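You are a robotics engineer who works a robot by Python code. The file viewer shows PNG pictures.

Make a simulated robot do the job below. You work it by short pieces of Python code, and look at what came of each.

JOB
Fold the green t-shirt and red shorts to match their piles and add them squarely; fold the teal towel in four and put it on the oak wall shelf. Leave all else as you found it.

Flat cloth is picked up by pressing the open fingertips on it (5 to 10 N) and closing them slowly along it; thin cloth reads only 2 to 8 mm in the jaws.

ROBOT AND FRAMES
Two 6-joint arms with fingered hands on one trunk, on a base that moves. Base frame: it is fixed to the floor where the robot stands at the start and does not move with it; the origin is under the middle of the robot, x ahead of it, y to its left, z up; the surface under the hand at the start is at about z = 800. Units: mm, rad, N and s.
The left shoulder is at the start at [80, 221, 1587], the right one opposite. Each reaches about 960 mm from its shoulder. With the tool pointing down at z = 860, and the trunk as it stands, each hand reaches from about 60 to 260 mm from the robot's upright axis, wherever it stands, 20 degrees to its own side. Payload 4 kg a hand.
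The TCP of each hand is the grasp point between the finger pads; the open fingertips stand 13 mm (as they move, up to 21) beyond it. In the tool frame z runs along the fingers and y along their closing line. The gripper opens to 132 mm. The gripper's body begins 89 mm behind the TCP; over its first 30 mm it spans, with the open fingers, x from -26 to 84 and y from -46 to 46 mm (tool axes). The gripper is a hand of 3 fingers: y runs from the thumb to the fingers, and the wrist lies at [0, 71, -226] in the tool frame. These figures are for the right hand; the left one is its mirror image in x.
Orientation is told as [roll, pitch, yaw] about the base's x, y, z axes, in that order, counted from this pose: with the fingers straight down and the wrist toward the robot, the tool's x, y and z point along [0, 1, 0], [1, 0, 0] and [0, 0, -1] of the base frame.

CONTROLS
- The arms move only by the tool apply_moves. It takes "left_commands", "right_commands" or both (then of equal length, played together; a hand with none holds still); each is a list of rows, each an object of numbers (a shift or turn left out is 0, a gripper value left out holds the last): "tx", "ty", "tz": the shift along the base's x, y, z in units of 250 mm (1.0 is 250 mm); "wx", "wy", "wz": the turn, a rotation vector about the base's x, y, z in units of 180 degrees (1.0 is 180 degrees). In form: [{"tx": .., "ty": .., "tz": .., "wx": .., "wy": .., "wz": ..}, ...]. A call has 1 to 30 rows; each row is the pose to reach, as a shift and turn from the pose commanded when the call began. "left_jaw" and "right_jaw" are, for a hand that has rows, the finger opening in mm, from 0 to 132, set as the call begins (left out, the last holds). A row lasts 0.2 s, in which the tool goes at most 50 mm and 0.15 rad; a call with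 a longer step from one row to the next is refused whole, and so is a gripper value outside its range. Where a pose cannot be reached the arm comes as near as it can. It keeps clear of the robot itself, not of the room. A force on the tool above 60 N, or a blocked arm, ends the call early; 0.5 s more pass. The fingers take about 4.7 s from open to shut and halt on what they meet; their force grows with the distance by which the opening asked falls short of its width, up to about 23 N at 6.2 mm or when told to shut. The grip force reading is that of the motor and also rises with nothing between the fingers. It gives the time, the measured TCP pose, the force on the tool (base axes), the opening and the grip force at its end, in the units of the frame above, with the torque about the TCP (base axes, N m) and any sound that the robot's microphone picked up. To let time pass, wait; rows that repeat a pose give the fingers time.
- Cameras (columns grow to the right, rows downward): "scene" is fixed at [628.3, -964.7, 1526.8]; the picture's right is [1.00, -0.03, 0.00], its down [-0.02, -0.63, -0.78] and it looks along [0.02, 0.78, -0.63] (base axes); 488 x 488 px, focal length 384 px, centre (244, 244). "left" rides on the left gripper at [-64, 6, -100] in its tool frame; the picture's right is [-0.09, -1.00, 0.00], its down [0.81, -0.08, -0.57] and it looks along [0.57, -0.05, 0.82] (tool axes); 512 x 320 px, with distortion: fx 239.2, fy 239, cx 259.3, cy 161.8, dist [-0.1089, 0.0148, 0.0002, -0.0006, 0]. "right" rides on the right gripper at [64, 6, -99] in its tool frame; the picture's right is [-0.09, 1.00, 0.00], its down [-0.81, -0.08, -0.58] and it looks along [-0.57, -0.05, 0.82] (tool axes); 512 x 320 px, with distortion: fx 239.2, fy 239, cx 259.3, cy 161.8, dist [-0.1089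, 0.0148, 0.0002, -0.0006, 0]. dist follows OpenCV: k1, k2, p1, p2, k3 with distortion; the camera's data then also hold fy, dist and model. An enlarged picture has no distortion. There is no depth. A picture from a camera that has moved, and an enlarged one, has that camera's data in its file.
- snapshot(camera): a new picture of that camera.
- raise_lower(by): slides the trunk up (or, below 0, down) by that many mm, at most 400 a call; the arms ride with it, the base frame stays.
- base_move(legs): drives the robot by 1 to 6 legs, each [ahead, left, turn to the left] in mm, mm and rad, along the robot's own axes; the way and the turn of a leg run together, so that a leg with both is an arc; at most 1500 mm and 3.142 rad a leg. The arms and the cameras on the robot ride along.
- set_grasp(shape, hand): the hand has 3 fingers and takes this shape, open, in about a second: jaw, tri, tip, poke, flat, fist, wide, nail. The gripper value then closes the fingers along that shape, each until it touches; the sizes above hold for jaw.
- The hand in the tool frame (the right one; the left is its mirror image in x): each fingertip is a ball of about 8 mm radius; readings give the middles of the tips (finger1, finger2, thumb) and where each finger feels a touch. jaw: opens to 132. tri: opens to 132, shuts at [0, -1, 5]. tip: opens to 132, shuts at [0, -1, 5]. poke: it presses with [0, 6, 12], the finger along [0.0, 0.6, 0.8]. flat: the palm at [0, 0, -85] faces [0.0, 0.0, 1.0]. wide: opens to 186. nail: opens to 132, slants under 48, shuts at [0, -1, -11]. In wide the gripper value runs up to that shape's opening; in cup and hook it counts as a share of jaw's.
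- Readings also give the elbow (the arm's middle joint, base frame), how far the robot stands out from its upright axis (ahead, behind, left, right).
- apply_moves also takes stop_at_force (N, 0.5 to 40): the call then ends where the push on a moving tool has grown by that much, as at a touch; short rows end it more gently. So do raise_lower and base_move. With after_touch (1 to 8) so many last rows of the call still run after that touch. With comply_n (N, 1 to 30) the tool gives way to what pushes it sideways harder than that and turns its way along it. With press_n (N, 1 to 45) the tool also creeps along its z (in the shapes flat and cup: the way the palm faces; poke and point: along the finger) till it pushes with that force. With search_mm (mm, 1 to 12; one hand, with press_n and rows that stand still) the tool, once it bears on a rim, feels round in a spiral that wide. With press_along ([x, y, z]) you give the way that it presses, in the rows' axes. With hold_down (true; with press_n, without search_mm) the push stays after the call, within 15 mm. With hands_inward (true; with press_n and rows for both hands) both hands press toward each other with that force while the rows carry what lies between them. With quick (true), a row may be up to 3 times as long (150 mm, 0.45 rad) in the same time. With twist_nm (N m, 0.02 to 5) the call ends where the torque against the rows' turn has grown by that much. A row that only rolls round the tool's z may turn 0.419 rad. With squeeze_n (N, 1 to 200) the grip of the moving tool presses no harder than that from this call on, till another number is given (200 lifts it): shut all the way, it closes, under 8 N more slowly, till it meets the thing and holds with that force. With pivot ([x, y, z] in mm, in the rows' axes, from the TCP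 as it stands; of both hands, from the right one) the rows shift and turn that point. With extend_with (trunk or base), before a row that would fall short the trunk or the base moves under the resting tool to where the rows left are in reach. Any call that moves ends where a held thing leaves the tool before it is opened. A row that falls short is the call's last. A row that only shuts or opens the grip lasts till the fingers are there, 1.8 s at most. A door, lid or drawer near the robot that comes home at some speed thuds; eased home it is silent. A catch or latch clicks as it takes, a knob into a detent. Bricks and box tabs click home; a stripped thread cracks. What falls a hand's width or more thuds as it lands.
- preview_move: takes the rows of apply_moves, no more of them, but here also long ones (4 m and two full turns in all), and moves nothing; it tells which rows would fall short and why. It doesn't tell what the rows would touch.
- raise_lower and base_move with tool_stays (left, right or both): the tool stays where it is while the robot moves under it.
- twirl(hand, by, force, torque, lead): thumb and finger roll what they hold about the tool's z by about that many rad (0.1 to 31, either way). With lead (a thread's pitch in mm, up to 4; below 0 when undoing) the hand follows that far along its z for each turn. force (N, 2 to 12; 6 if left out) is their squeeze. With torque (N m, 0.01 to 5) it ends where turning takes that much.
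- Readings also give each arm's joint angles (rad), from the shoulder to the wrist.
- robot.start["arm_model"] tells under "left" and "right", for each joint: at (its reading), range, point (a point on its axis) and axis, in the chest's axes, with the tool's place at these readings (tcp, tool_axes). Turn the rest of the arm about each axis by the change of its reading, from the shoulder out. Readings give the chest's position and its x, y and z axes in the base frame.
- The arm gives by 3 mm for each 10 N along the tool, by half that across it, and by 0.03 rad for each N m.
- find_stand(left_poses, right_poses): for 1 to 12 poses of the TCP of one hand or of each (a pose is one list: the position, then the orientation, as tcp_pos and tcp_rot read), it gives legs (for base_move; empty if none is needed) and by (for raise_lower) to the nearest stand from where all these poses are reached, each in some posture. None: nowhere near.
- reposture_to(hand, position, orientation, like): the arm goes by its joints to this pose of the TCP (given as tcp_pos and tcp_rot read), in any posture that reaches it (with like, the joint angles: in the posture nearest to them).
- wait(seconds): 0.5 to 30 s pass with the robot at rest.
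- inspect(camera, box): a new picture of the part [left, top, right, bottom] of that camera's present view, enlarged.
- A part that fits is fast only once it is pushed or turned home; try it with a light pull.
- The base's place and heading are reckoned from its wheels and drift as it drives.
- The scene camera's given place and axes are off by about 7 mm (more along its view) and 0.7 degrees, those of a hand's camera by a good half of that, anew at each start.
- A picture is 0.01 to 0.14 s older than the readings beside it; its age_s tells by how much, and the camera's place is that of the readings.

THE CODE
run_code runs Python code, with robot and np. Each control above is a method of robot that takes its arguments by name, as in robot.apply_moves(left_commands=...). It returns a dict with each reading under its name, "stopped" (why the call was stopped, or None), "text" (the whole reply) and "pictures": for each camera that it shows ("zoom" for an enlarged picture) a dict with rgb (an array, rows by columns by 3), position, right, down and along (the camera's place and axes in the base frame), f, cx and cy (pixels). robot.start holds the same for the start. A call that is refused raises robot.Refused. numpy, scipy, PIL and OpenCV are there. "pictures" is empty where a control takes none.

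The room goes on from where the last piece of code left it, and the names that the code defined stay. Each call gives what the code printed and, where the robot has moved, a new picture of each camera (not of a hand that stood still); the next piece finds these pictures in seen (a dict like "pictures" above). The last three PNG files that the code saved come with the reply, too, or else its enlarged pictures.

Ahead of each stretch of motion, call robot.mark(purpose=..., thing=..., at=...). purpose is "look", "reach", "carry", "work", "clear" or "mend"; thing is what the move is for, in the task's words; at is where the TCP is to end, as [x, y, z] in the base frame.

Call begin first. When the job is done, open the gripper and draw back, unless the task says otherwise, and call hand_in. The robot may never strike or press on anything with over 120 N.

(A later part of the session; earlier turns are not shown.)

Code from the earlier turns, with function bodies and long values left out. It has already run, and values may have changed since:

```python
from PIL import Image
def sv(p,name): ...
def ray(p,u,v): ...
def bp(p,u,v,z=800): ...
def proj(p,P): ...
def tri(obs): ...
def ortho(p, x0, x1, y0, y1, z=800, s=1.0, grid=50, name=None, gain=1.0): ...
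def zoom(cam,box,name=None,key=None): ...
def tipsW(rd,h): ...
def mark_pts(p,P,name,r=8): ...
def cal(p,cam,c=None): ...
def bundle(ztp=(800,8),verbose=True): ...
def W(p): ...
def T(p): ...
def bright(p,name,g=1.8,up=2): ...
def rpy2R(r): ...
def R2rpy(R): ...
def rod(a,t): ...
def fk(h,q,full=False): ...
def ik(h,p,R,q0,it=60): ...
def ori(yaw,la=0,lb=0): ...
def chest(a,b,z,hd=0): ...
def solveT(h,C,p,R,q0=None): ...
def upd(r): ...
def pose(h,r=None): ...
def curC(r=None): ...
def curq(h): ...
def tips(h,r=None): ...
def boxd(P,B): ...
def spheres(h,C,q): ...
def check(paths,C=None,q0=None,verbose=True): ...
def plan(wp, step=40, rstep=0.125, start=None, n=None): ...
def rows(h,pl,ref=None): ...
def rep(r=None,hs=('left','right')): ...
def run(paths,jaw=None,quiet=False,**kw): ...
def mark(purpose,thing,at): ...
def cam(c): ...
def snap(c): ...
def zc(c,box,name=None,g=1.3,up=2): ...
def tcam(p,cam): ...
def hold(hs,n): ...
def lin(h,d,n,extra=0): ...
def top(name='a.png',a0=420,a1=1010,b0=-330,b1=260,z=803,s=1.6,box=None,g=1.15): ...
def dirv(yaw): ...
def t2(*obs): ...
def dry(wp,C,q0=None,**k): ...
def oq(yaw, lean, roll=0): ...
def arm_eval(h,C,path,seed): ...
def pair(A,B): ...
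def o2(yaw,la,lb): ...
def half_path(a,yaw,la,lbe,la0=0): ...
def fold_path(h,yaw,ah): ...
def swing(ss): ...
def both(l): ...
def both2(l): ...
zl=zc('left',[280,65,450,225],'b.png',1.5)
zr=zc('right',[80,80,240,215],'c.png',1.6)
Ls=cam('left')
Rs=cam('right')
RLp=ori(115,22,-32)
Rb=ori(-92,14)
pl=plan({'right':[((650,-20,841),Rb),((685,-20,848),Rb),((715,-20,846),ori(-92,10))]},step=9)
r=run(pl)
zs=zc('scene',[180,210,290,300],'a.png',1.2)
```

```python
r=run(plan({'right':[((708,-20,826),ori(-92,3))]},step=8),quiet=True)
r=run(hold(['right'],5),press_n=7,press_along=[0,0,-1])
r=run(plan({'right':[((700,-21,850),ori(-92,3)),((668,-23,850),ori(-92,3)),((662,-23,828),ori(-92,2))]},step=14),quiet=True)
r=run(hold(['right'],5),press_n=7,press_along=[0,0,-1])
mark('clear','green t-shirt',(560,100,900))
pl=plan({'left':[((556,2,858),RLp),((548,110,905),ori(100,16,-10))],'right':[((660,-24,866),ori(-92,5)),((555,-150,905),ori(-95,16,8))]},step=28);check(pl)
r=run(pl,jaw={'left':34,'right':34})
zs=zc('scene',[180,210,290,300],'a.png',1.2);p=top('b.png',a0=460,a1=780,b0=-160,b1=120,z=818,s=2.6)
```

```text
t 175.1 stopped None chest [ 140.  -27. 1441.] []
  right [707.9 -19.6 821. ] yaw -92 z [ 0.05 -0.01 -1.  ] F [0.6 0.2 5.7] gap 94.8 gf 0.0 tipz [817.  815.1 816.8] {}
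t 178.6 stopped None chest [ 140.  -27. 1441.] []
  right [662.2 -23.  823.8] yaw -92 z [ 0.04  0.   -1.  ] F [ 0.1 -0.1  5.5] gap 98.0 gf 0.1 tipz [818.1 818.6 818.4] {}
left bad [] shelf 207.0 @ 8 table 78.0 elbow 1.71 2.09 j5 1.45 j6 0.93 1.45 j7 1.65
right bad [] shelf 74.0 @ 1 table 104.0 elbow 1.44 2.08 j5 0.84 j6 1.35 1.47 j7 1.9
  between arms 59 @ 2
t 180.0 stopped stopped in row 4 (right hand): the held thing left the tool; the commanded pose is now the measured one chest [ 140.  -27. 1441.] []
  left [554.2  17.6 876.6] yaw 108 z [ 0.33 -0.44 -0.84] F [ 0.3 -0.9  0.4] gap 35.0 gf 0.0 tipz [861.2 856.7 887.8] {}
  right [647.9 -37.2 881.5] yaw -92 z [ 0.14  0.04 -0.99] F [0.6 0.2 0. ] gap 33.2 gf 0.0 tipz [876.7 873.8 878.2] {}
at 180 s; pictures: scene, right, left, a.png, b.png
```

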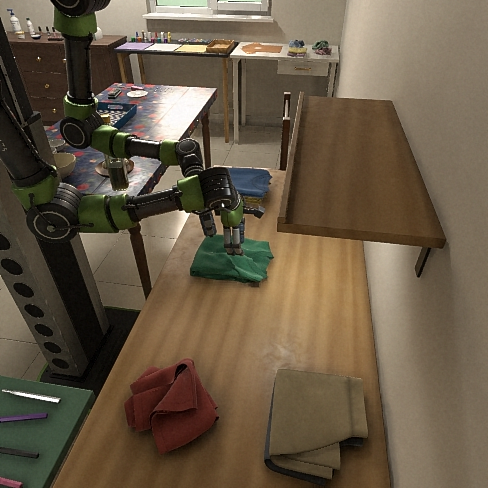

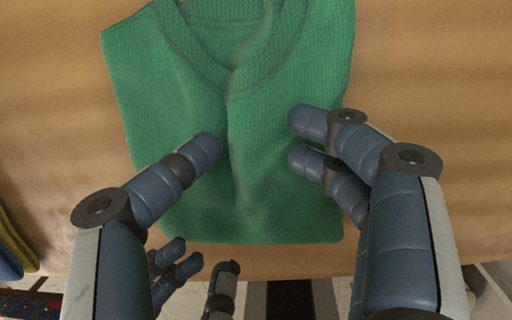

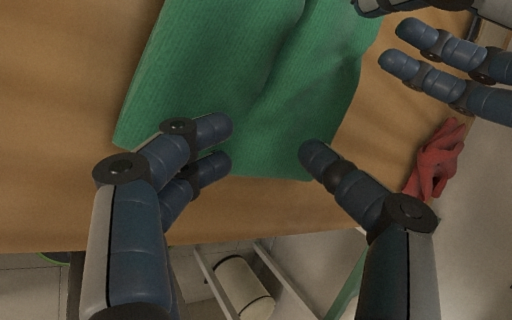

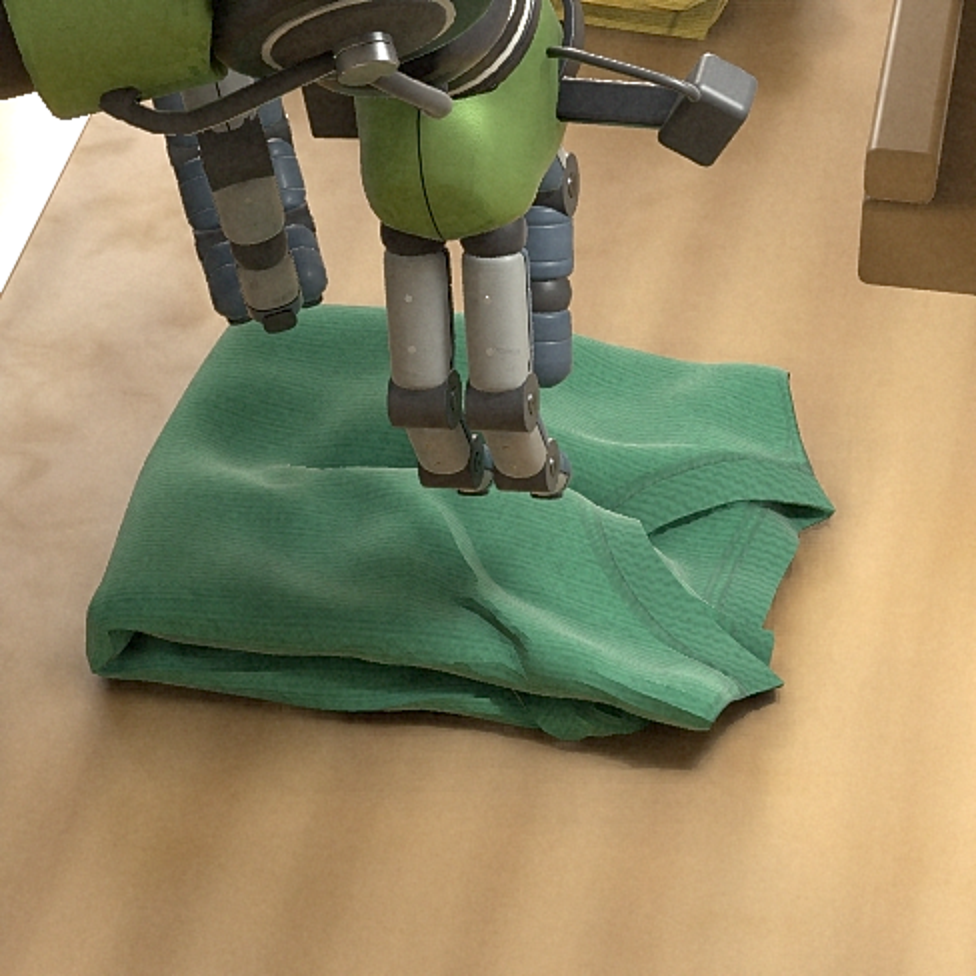

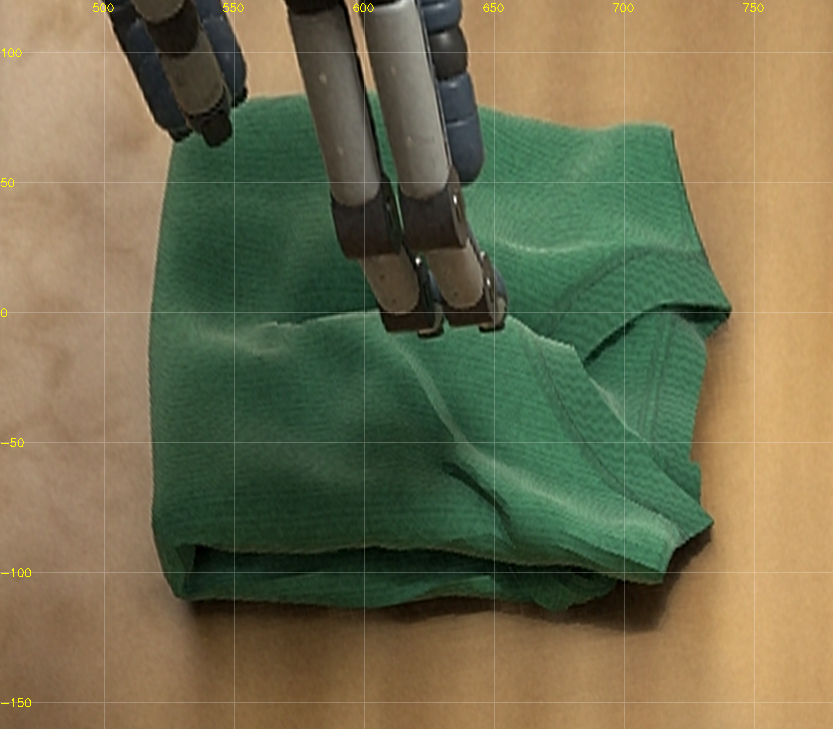

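```python
mark('reach','green t-shirt',(550,90,890))
pl=plan({'left':[((548,95,895),ori(95,14,-10))],'right':[((552,-135,895),ori(-95,14,10))]},step=30);check(pl)
r=run(pl)
L9=cam('left');R9=cam('right')
a=ortho(L9,470,770,-150,130,z=815,s=2,grid=20,gain=1.4);b=ortho(R9,470,770,-150,130,z=815,s=2,grid=20,gain=1.6);Image.fromarray(np.hstack([a,b])).save('a.png')
zl=zc('left',[200,20,400,200],'b.png',1.5);zr=zc('right',[110,20,310,200],'c.png',1.6)
```

```text
left bad [] shelf 209.0 @ 5 table 125.0 elbow 1.92 2.04 j5 1.17 j6 1.1 1.48 j7 1.61
right bad [] shelf 103.0 @ 0 table 144.0 elbow 1.73 2.04 j5 0.87 j6 1.39 1.45 j7 1.87
  between arms 64 @ 0
t 181.8 stopped None chest [ 140.  -27. 1441.] []
  left [547.9  95.4 895.2] yaw 94 z [ 0.24 -0.17 -0.96] F [ 0.1 -0.3  0.2] gap 34.8 gf 0.1 tipz [888.2 882.2 897.3] {}
  right [ 551.6 -134.3  895.2] yaw -94 z [ 0.24  0.17 -0.95] F [ 0.8 -0.5 -0.1] gap 33.2 gf 0.0 tipz [888.1 882.8 895.7] {}
at 182 s; pictures: scene, right, left, a.png, b.png, c.png
```

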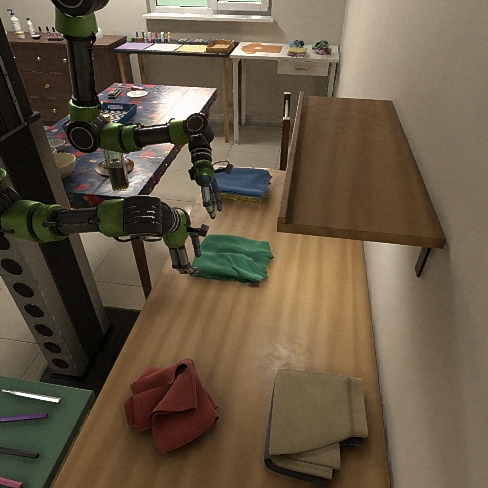

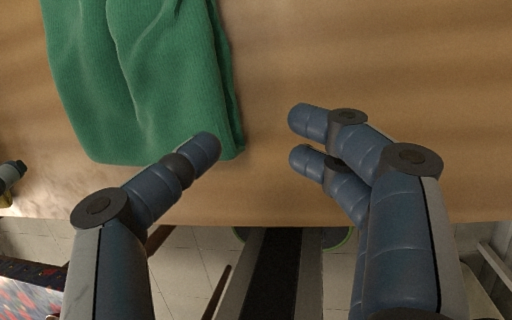

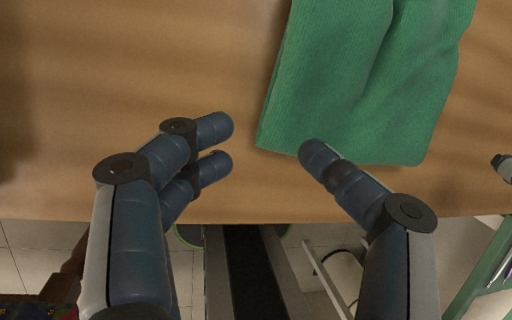

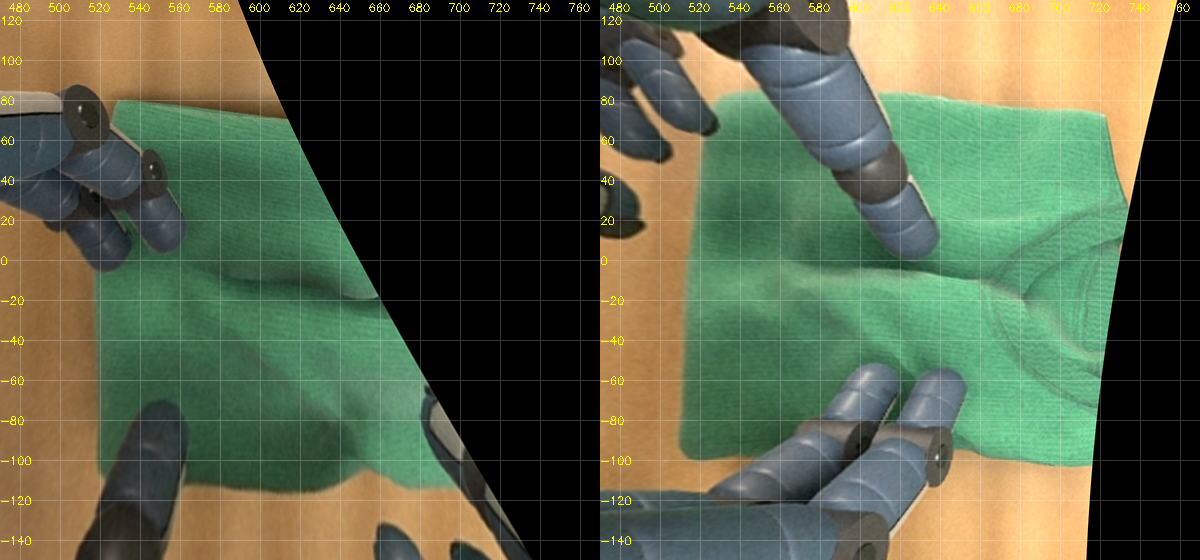

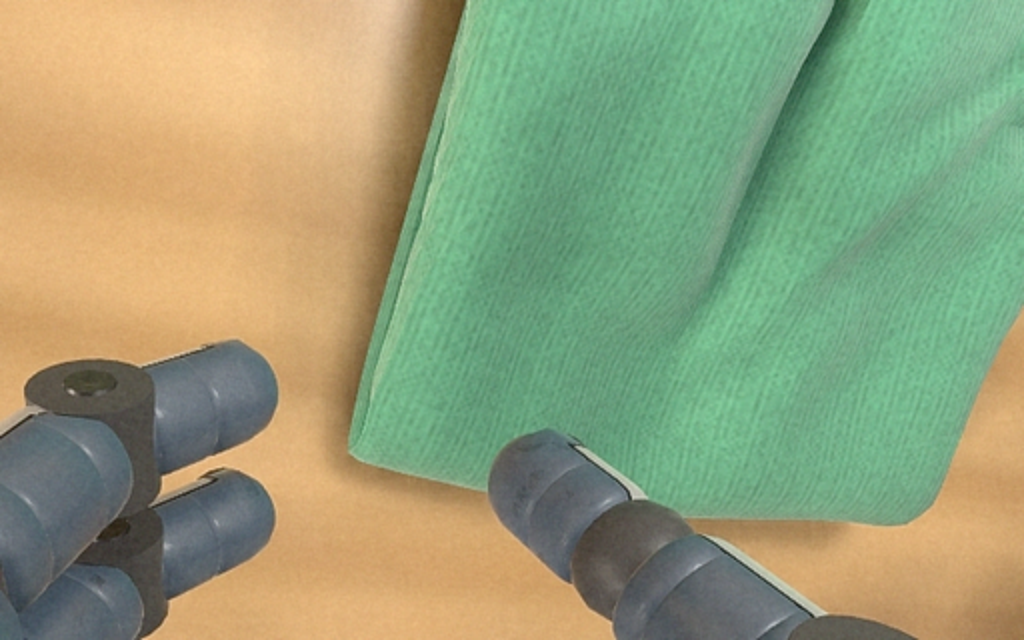

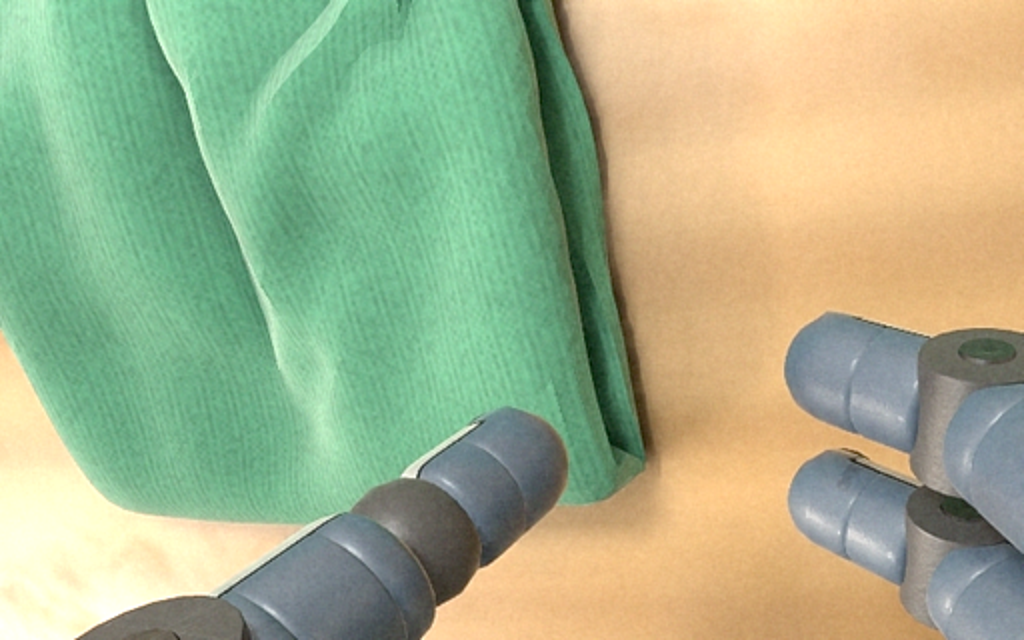

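```python
pp=zc('scene',[198,150,282,220]);ortho(pp,420,740,260,560,z=833,s=2.6,grid=20,name='c.png',gain=1.4)
def og(h,la,tilt=12,dy=0): return rod([0,1,0],np.radians(-la))@oq((90 if h=='left' else -90)+dy,tilt)
def carry(l,db=60,da=(2,-2)): return {'left':[((a+da[0],b+db,z),og('left',la,t)) for a,b,z,la,t in l],'right':[((a+da[1],b-db,z),og('right',la,t)) for a,b,z,la,t in l]}
dry(carry([(546,-11,820,8,12),(560,-11,930,-12,10),(580,60,1060,-22,8),(590,250,1075,-22,8),(590,397,1060,-22,8),(540,397,950,-10,10),(490,397,860,8,12)],db=66),curC())
cl=np.array([549,74.5,826]);cr=np.array([544,-97.5,826])
pl=plan({'left':[(cl+(0,6,26),og('left',8)),(cl,og('left',8))],'right':[(cr+(0,-8,26),og('right',8)),(cr,og('right',8))]},step=20);check(pl)
mark('reach','green t-shirt',cl)
r=run(pl,jaw={'left':31,'right':30})
r=run(hold(['left','right'],7),press_n=5,press_along=[0,0,-1])
```

```text
left bad [(5, np.float64(0.01)), (6, np.float64(0.16)), (7, np.float64(0.29)), (8, np.float64(0.38)), (9, np.float64(0.45)), (10, np.float64(0.54)), (11, np.float64(0.62)), (12, np.float64(0.7)), (13, np.float64(0.77)), (14, np.float64(0.83)), (15, np.float64(0.88)), (16, np.float64(0.9)), (17, np.float64(0.9)), (18, np.float64(0.87)), (19, np.float64(0.82)), (20, np.float64(0.75)), (21, np.float64(0.68)), (22, np.float64(0.59)), (23, np.float64(0.51)), (24, np.float64(0.47))] shelf -26.0 @ 12 table 78.0 elbow 1.27 1.91 j5 1.23 j6 1.41 1.96 j7 2.39
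right bad [] shelf 32.0 @ 17 table 78.0 elbow 0.9 1.89 j5 1.0 j6 0.72 1.94 j7 2.63
  between arms 54 @ 24
left bad [] shelf 196.0 @ 3 table 84.0 elbow 1.77 2.01 j5 0.91 j6 1.47 1.53 j7 1.58
right bad [] shelf 201.0 @ 3 table 84.0 elbow 1.79 2.01 j5 0.91 j6 1.4 1.46 j7 1.61
  between arms 119 @ 5
t 183.5 stopped None chest [ 140.  -27. 1441.] []
  left [548.8  74.1 826. ] yaw 88 z [ 0.14 -0.21 -0.97] F [0.8 0.4 0.6] gap 31.2 gf 0.1 tipz [818.2 814.6 826.6] {}
  right [544.4 -97.9 825.3] yaw -88 z [ 0.14  0.21 -0.97] F [ 0.9 -0.2  0.6] gap 30.4 gf 0.1 tipz [817.8 814.7 826.7] {}
t 185.2 stopped None chest [ 140.  -27. 1441.] []
  left [549.1  73.8 820.9] yaw 88 z [ 0.14 -0.21 -0.97] F [0.1 0.8 2.6] gap 31.2 gf 0.0 tipz [813.1 809.5 821.5] {'left_touch': [None, [15.9, 23.3, 14.1], None]}
  right [544.4 -98.8 819.6] yaw -88 z [ 0.14  0.21 -0.97] F [ 0.6 -1.6  5.4] gap 30.8 gf 0.0 tipz [812.2 808.2 821. ] {'right_touch': [None, [-15.7, 20.5, 14.3], None]}
at 185 s; pictures: scene, right, left, c.png
```

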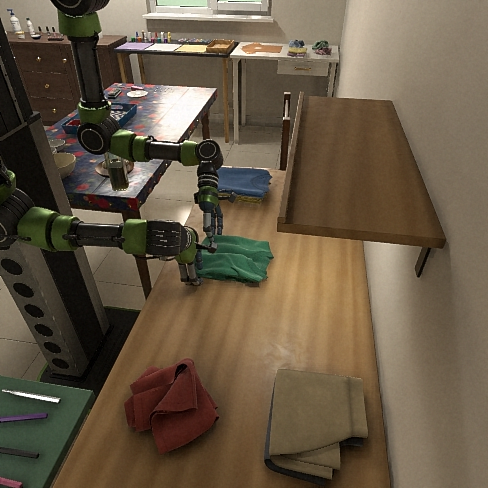

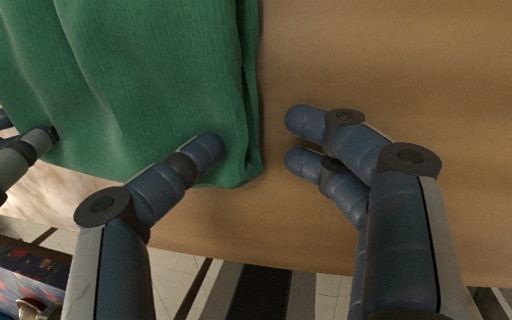

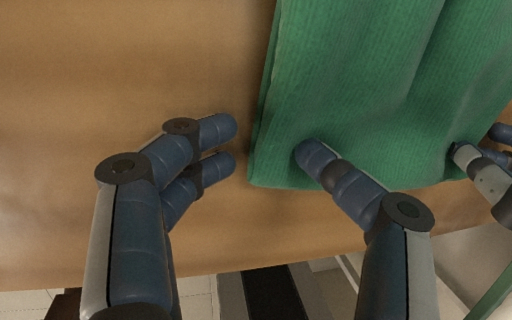

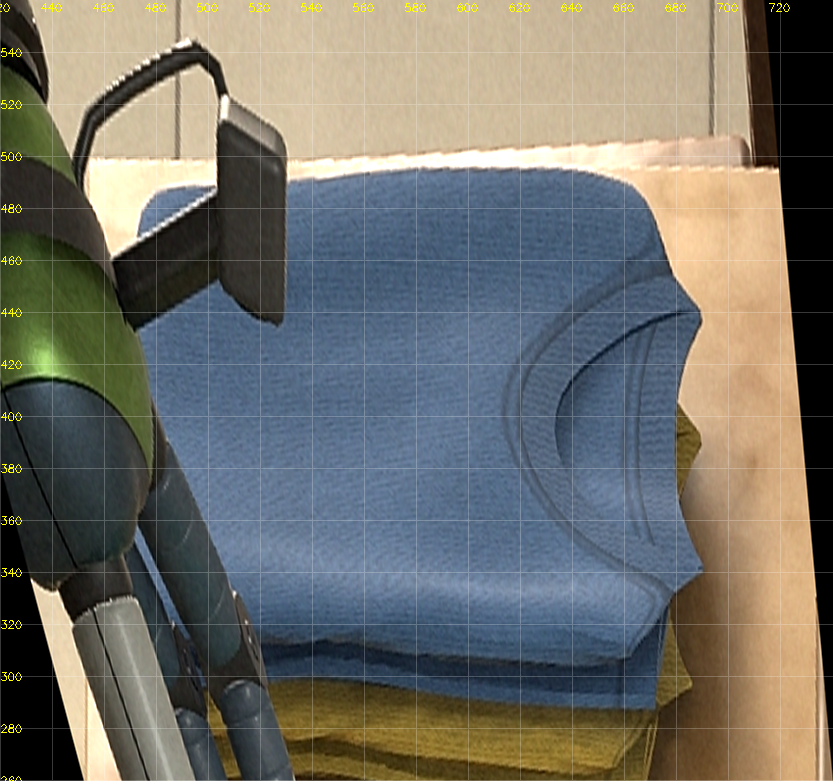

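```python
def carry2(l,yl,yr=-90,dL=(-6,76),dR=(0,-76)):
    return {'left':[((a+dL[0],b+dL[1],z),rod([0,1,0],np.radians(-la))@oq(yl,t)) for a,b,z,la,t in l],'right':[((a+dR[0],b+dR[1],z),rod([0,1,0],np.radians(-la-8))@oq(yr,t)) for a,b,z,la,t in l]}
CP=[(544,-13,820,0,10),(556,-13,930,-12,8),(570,60,1045,-16,5),(590,250,1062,-14,4),(640,397,1055,-10,4),(560,397,960,-8,6),(492,397,858,0,10)]
for z in (1441,1500,1540):
    for yl in (130,142):
        print(z,yl);dry(carry2(CP,yl),(curC()[0]*[1,1,0]+[0,0,z],curC()[1]))
```

```text
1441 130
left bad [(8, np.float64(0.02)), (9, np.float64(0.09)), (10, np.float64(0.16)), (11, np.float64(0.22)), (12, np.float64(0.26)), (13, np.float64(0.28)), (14, np.float64(0.27)), (15, np.float64(0.24)), (16, np.float64(0.2)), (17, np.float64(0.18)), (18, np.float64(0.16)), (19, np.float64(0.13)), (20, np.float64(0.09)), (21, np.float64(0.04))] shelf 73.0 @ 11 table 80.0 elbow 1.59 2.21 j5 0.86 j6 0.92 1.96 j7 2.68
right bad [] shelf 27.0 @ 16 table 79.0 elbow 1.01 2.05 j5 0.86 j6 0.76 1.89 j7 2.52
  between arms 67 @ 9
1441 142
left bad [(10, np.float64(0.05)), (11, np.float64(0.1)), (12, np.float64(0.14)), (13, np.float64(0.15)), (14, np.float64(0.13)), (15, np.float64(0.1)), (16, np.float64(0.06)), (17, np.float64(0.04)), (18, np.float64(0.01))] shelf 92.0 @ 13 table 80.0 elbow 1.66 2.25 j5 0.88 j6 0.76 1.96 j7 2.83
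right bad [] shelf 27.0 @ 16 table 79.0 elbow 1.01 2.05 j5 0.86 j6 0.76 1.89 j7 2.52
  between arms 66 @ 10
1500 130
left bad [(11, np.float64(0.03)), (12, np.float64(0.08)), (13, np.float64(0.11)), (14, np.float64(0.11)), (15, np.float64(0.09)), (16, np.float64(0.05)), (17, np.float64(0.03)), (18, np.float64(0.01))] shelf 87.0 @ 12 table 80.0 elbow 1.4 2.11 j5 0.82 j6 0.79 1.96 j7 2.57
right bad [] shelf 27.0 @ 16 table 79.0 elbow 0.87 1.94 j5 0.9 j6 0.58 1.77 j7 2.43
  between arms 67 @ 11
1500 142
left bad [] shelf 104.0 @ 11 table 80.0 elbow 1.47 2.15 j5 0.86 j6 0.62 1.94 j7 2.76
right bad [] shelf 27.0 @ 16 table 79.0 elbow 0.87 1.94 j5 0.9 j6 0.58 1.77 j7 2.43
  between arms 65 @ 15
1540 130
left bad [] shelf 92.0 @ 11 table 80.0 elbow 1.25 2.03 j5 0.83 j6 0.71 1.96 j7 2.51
right bad [] shelf 27.0 @ 16 table 79.0 elbow 0.65 1.85 j5 0.94 j6 0.43 1.69 j7 2.37
  between arms 66 @ 14
1540 142
left bad [] shelf 104.0 @ 11 table 80.0 elbow 1.32 2.07 j5 0.85 j6 0.52 1.85 j7 2.72
right bad [] shelf 27.0 @ 16 table 79.0 elbow 0.65 1.85 j5 0.94 j6 0.43 1.69 j7 2.37
  between arms 65 @ 14
at 185 s; pictures: none, as the robot has not moved
```

```python
cl=np.array([552,52,823])+23.5*dirv(138)
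pl=plan({'left':[((548,76,838),oq(96,11)),(cl+(0,2,15),oq(132,10)),(cl,oq(138,10))]},step=12);check(pl)
mark('reach','green t-shirt',cl)
r=run(pl)
r=run(hold(['left','right'],5),press_n=5,press_along=[0,0,-1])
r=run({'left':lin('left',-8*dirv(138),6,3),'right':lin('right',(0,8,0),6,3)},jaw={'left':0,'right':0},press_n=5,press_along=[0,0,-1])
print(r['left_fingertips'],r['right_fingertips'])
zc('left',[190,70,350,220],'a.png',1.6);zc('right',[180,60,340,220],'b.png',1.6)
```

```text
left bad [] shelf 185.0 @ 1 table 83.0 elbow 1.77 1.95 j5 0.9 j6 0.82 1.5 j7 2.42
  between arms 101 @ 9
t 187.9 stopped None chest [ 139.  -27. 1441.] []
  left [534.2  68.1 822.8] yaw 138 z [ 0.13 -0.12 -0.98] F [-0.1 -0.6  1.4] gap 31.2 gf 0.0 tipz [813.8 814.  822.8] {}
t 189.3 stopped None chest [ 139.  -27. 1441.] []
  left [534.   68.1 819.3] yaw 138 z [ 0.13 -0.12 -0.98] F [-0.5  0.2  0.8] gap 31.2 gf 0.0 tipz [810.3 810.4 819.3] {}
  right [544.4 -98.2 820.3] yaw -88 z [ 0.14  0.21 -0.97] F [0.8 0.5 5.4] gap 30.6 gf 0.0 tipz [812.8 809.2 821.7] {'right_touch': [None, [-16.6, 21.9, 13.9], None]}
t 191.8 stopped None chest [ 139.  -28. 1441.] []
  left [541.1  62.6 818.6] yaw 138 z [ 0.13 -0.12 -0.98] F [-0.2  0.7  4.6] gap 0.0 gf 22.7 tipz [812.8 812.3 817.4] {}
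  right [544.  -90.3 819.3] yaw -88 z [ 0.14  0.21 -0.97] F [ 1.1 -1.1  3.1] gap 0.0 gf 22.9 tipz [815.1 810.6 817.4] {}
[[-12.7, 2.5, 5.4], [11.5, 2.6, 5.9], [-0.3, -13.1, 3.6]] [[11.8, 3.0, 5.4], [-12.1, 3.7, 6.4], [0.1, -10.1, 4.1]]
at 192 s; pictures: scene, right, left, a.png, b.png
```

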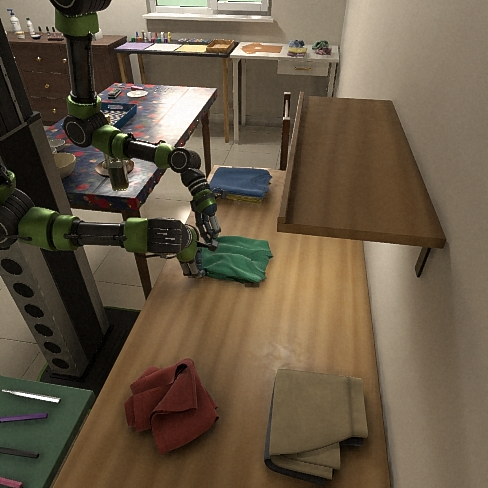

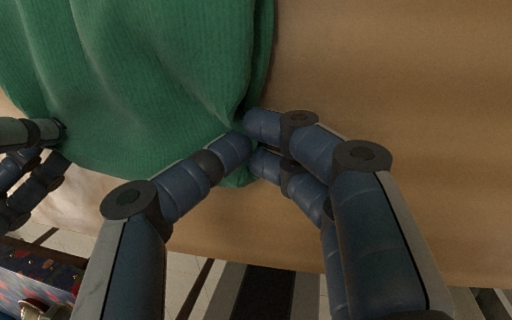

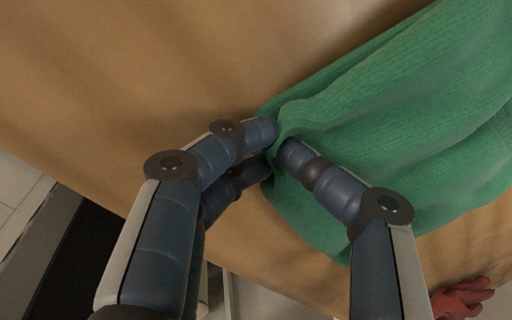

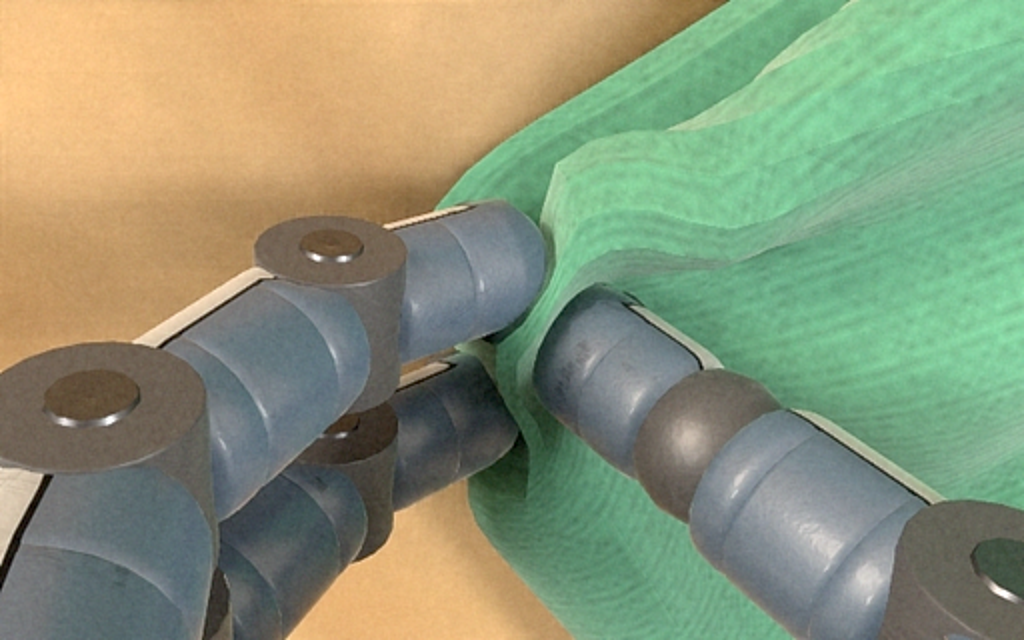

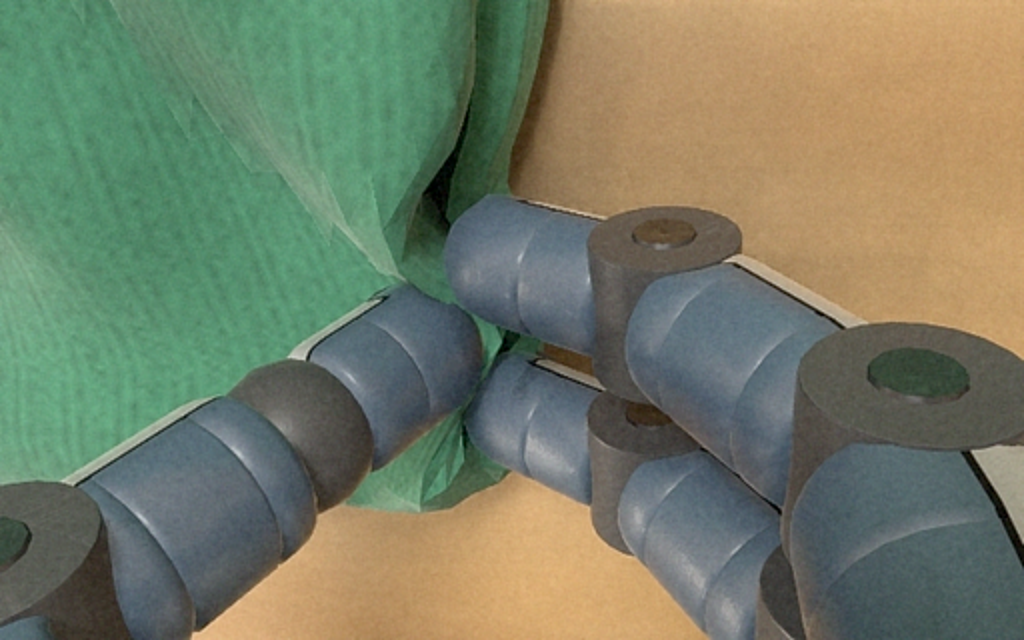

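```python
mark('carry','green t-shirt',(487,474,858))
r=upd(robot.raise_lower(by=100));rep(r)
def carry2(l,dL=(-3.5,79),dR=(3.5,-79)):
    return {'left':[((a+dL[0],b+dL[1],z),rod([0,1,0],np.radians(-la))@oq(138,t)) for a,b,z,la,t in l],'right':[((a+dR[0],b+dR[1],z),rod([0,1,0],np.radians(-la-8))@oq(-90,t)) for a,b,z,la,t in l]}
pl=plan(carry2([(560,-8,990,-12,7),(575,30,1050,-18,5)]),step=25);check(pl)
r=run(pl)
zc('scene',[150,140,310,300],'a.png',1.2)
```

```text
t 194.1 stopped None chest [ 140.  -27. 1541.] []
  left [540.8  62.2 916.3] yaw 138 z [ 0.13 -0.12 -0.98] F [-0.2 -0.4 -0.5] gap 0.0 gf 22.6 tipz [911.8 910.1 914.3] {}
  right [544.4 -89.6 917.2] yaw -88 z [ 0.14  0.21 -0.97] F [ 0.8 -0.3 -0.1] gap 0.0 gf 23.1 tipz [913.  908.6 916.3] {}
left bad [] shelf 103.0 @ 7 table 190.0 elbow 1.91 2.02 j5 0.5 j6 0.89 1.64 j7 2.69
right bad [] shelf 76.0 @ 7 table 189.0 elbow 1.78 1.85 j5 0.88 j6 1.41 1.77 j7 2.15
  between arms 74 @ 7
t 196.2 stopped None chest [ 142.  -27. 1541.] []
  left [ 571.4  109.6 1050.2] yaw 138 z [-0.25 -0.06 -0.97] F [ 0.7 -0.7 -0.6] gap 0.0 gf 23.2 tipz [1044.  1047.3 1045.7] {}
  right [ 578.1  -48.7 1050.2] yaw -91 z [-0.18  0.08 -0.98] F [ 0.1  0.1 -0.5] gap 0.0 gf 23.2 tipz [1042.5 1045.8 1048.1] {}
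at 196 s; pictures: scene, right, left, a.png
```

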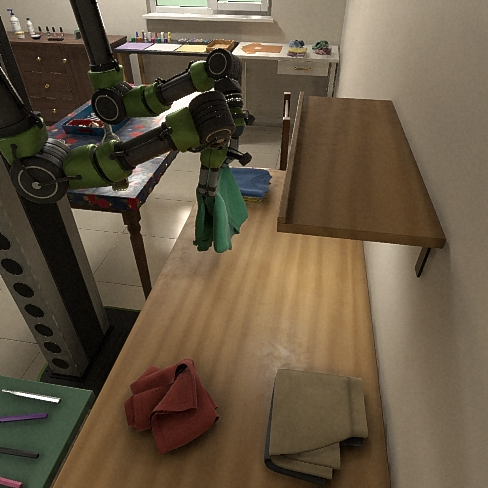

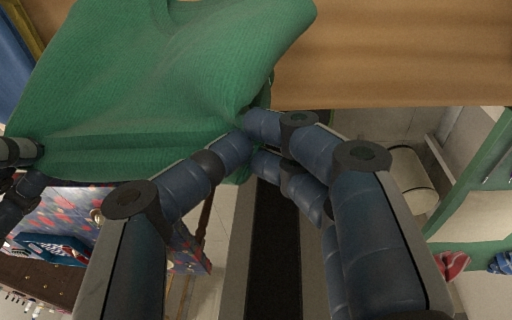

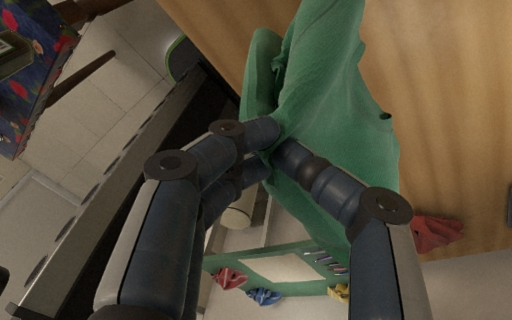

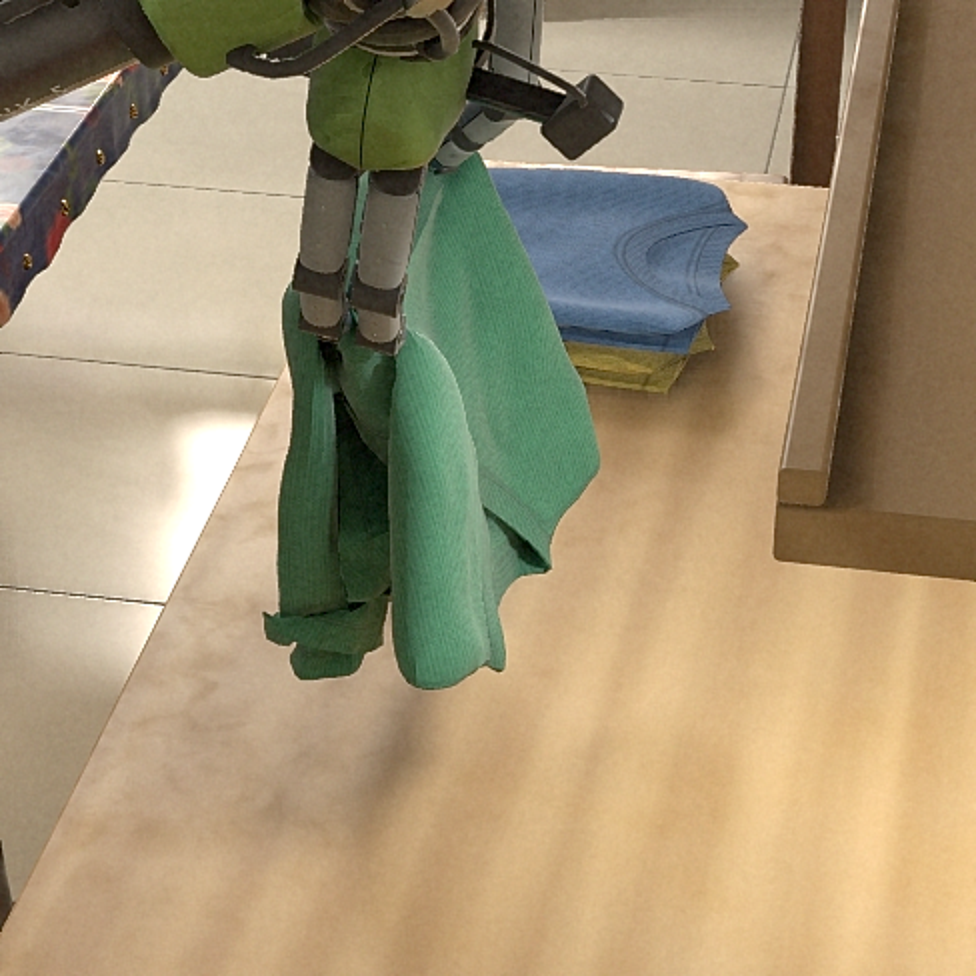

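```python
pl=plan(carry2([(590,180,1072,-10,4),(620,340,1075,0,4),(680,397,1068,8,4),(712,399,1040,10,4)]),step=30);print(len(pl['left']));check(pl)
r=robot.preview_move(left_commands=rows('left',pl['left']),right_commands=rows('right',pl['right']));print(r['text'][:300])
if 'fall short' not in r['text']:
    r=run(pl)
    zc('scene',[180,90,310,220],'a.png',1.2)
```

```text
17
left bad [] shelf 96.0 @ 5 table 290.0 elbow 1.41 2.07 j5 0.87 j6 1.54 1.81 j7 2.65
right bad [] shelf -10.0 @ 16 table 296.0 elbow 0.63 1.84 j5 0.8 j6 0.75 1.75 j7 2.34
  between arms 71 @ 7
every row is in reach
left fingertips at the last pose, as now bent (base frame): [[793.0, 348.0, 1037.0], [774.0, 334.0, 1033.0], [792.0, 330.0, 1040.0]]
right fingertips at the last pose, as now bent (base frame): [[775.0, 177.0, 1039.0], [753.0, 181.0, 1030.0], [765.0, 191.0, 1038.0]]
t 204.9 stopped None chest [ 142.  -24. 1541.] []
  left [ 708.4  477.8 1040.4] yaw 137 z [ 0.22 -0.05 -0.97] F [-0.9  0.3 -0.1] gap 0.0 gf 22.8 tipz [1037.2 1032.2 1040.2] {}
  right [ 716.4  319.8 1040. ] yaw -89 z [ 0.31  0.07 -0.95] F [ 0.7 -0.1  0. ] gap 0.0 gf 23.2 tipz [1038.4 1029.9 1037.9] {}
at 205 s; pictures: scene, right, left, a.png
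```

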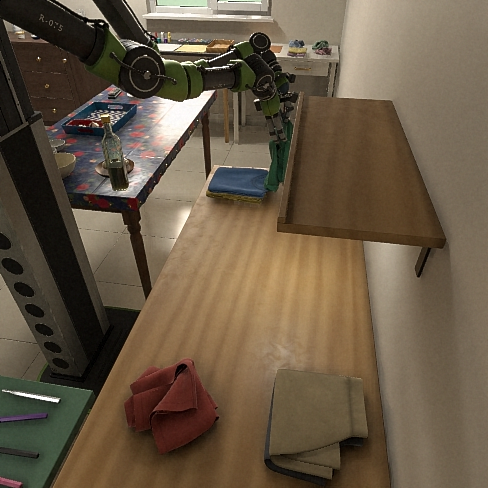

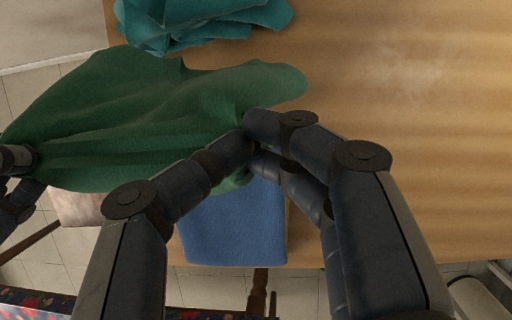

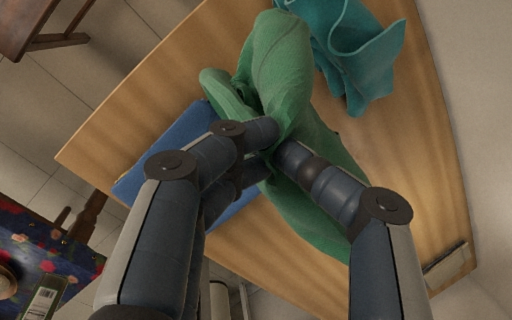

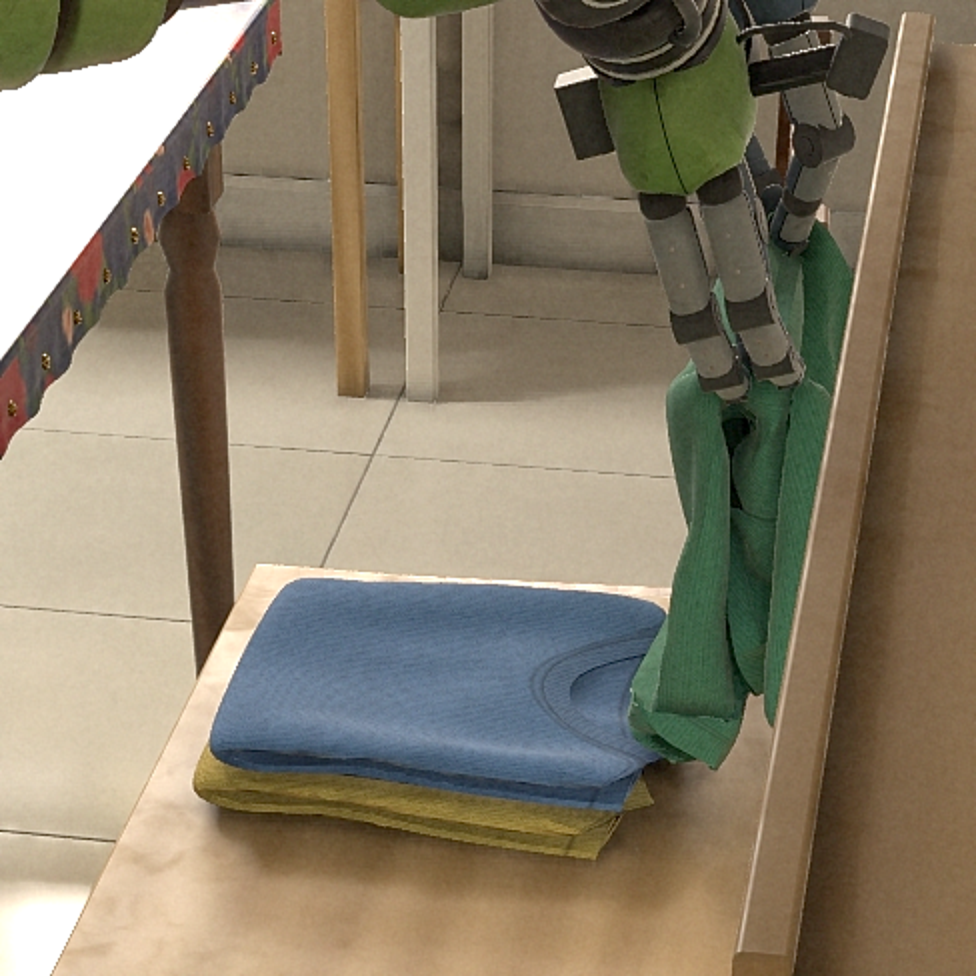

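```python
La=cam('left');Ra=cam('right');Sa=cam('scene')
a=ortho(La,420,1020,200,620,z=832,s=1.6,grid=20,gain=1.4);b=ortho(Ra,420,1020,200,620,z=832,s=1.6,grid=20,gain=1.5);Image.fromarray(np.vstack([a,b])).save('a.png')
print('table corner',tri([(La,54,157),(Sa,214,165)]), bp(La,54,157,800).round(0))
print('blue corners',tri([(La,111,192),(Ra,186,264)]),tri([(Ra,286,264),(Sa,208.3,189.5)]))
```

```text
table corner (array([436.5, 565.2, 797.9]), [0.1, 0.1]) [438. 565. 800.]
blue corners (array([479.1, 476.8, 846.4]), [2.5, 2.5]) (array([474.9, 310.1, 836.5]), [2.3, 2.3])
at 205 s; pictures: a.png
```

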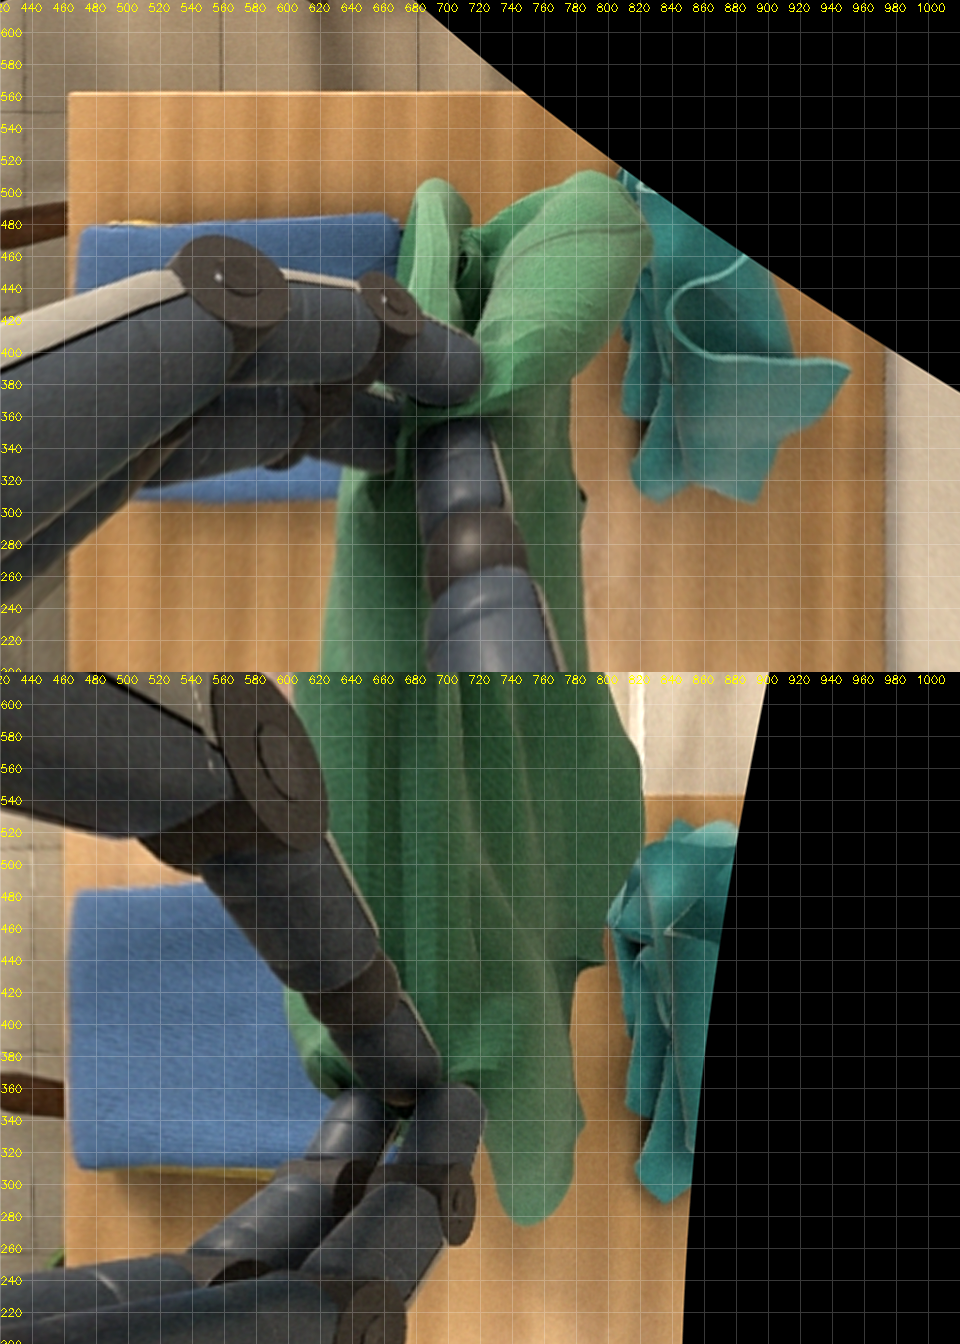

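```python
def ok(pl):
    r=robot.preview_move(**{h+'_commands':rows(h,v[:30]) for h,v in pl.items()});t=r['text'].split('\n')
    if 'fall short' in r['text']: print([x for x in t if 'fall short' in x]);return False
    return True
pl=plan(carry2([(645,397,1016,-2,4),(572,396,955,-8,6),(525,396,900,-4,8)]),step=18);print(len(pl['left']));check(pl)
if ok(pl):
    r=run(pl)
    zc('scene',[180,120,290,220],'a.png',1.2)
```

```text
15
left bad [] shelf 126.0 @ 0 table 161.0 elbow 1.41 1.49 j5 0.85 j6 1.57 1.71 j7 1.81
right bad [] shelf -3.0 @ 0 table 161.0 elbow 0.69 0.8 j5 0.65 j6 0.64 0.9 j7 2.21
  between arms 71 @ 0
t 208.7 stopped None chest [ 141.  -24. 1541.] []
  left [521.5 474.6 900.4] yaw 138 z [ 0.03 -0.09 -1.  ] F [ 0.7 -0.1  0.9] gap 0.0 gf 22.5 tipz [895.3 895.3 898.8] {}
  right [528.  316.2 899.8] yaw -90 z [ 0.07  0.14 -0.99] F [0.6 0.1 0.2] gap 0.0 gf 22.7 tipz [894.9 892.1 898.2] {}
at 209 s; pictures: scene, right, left, a.png
```

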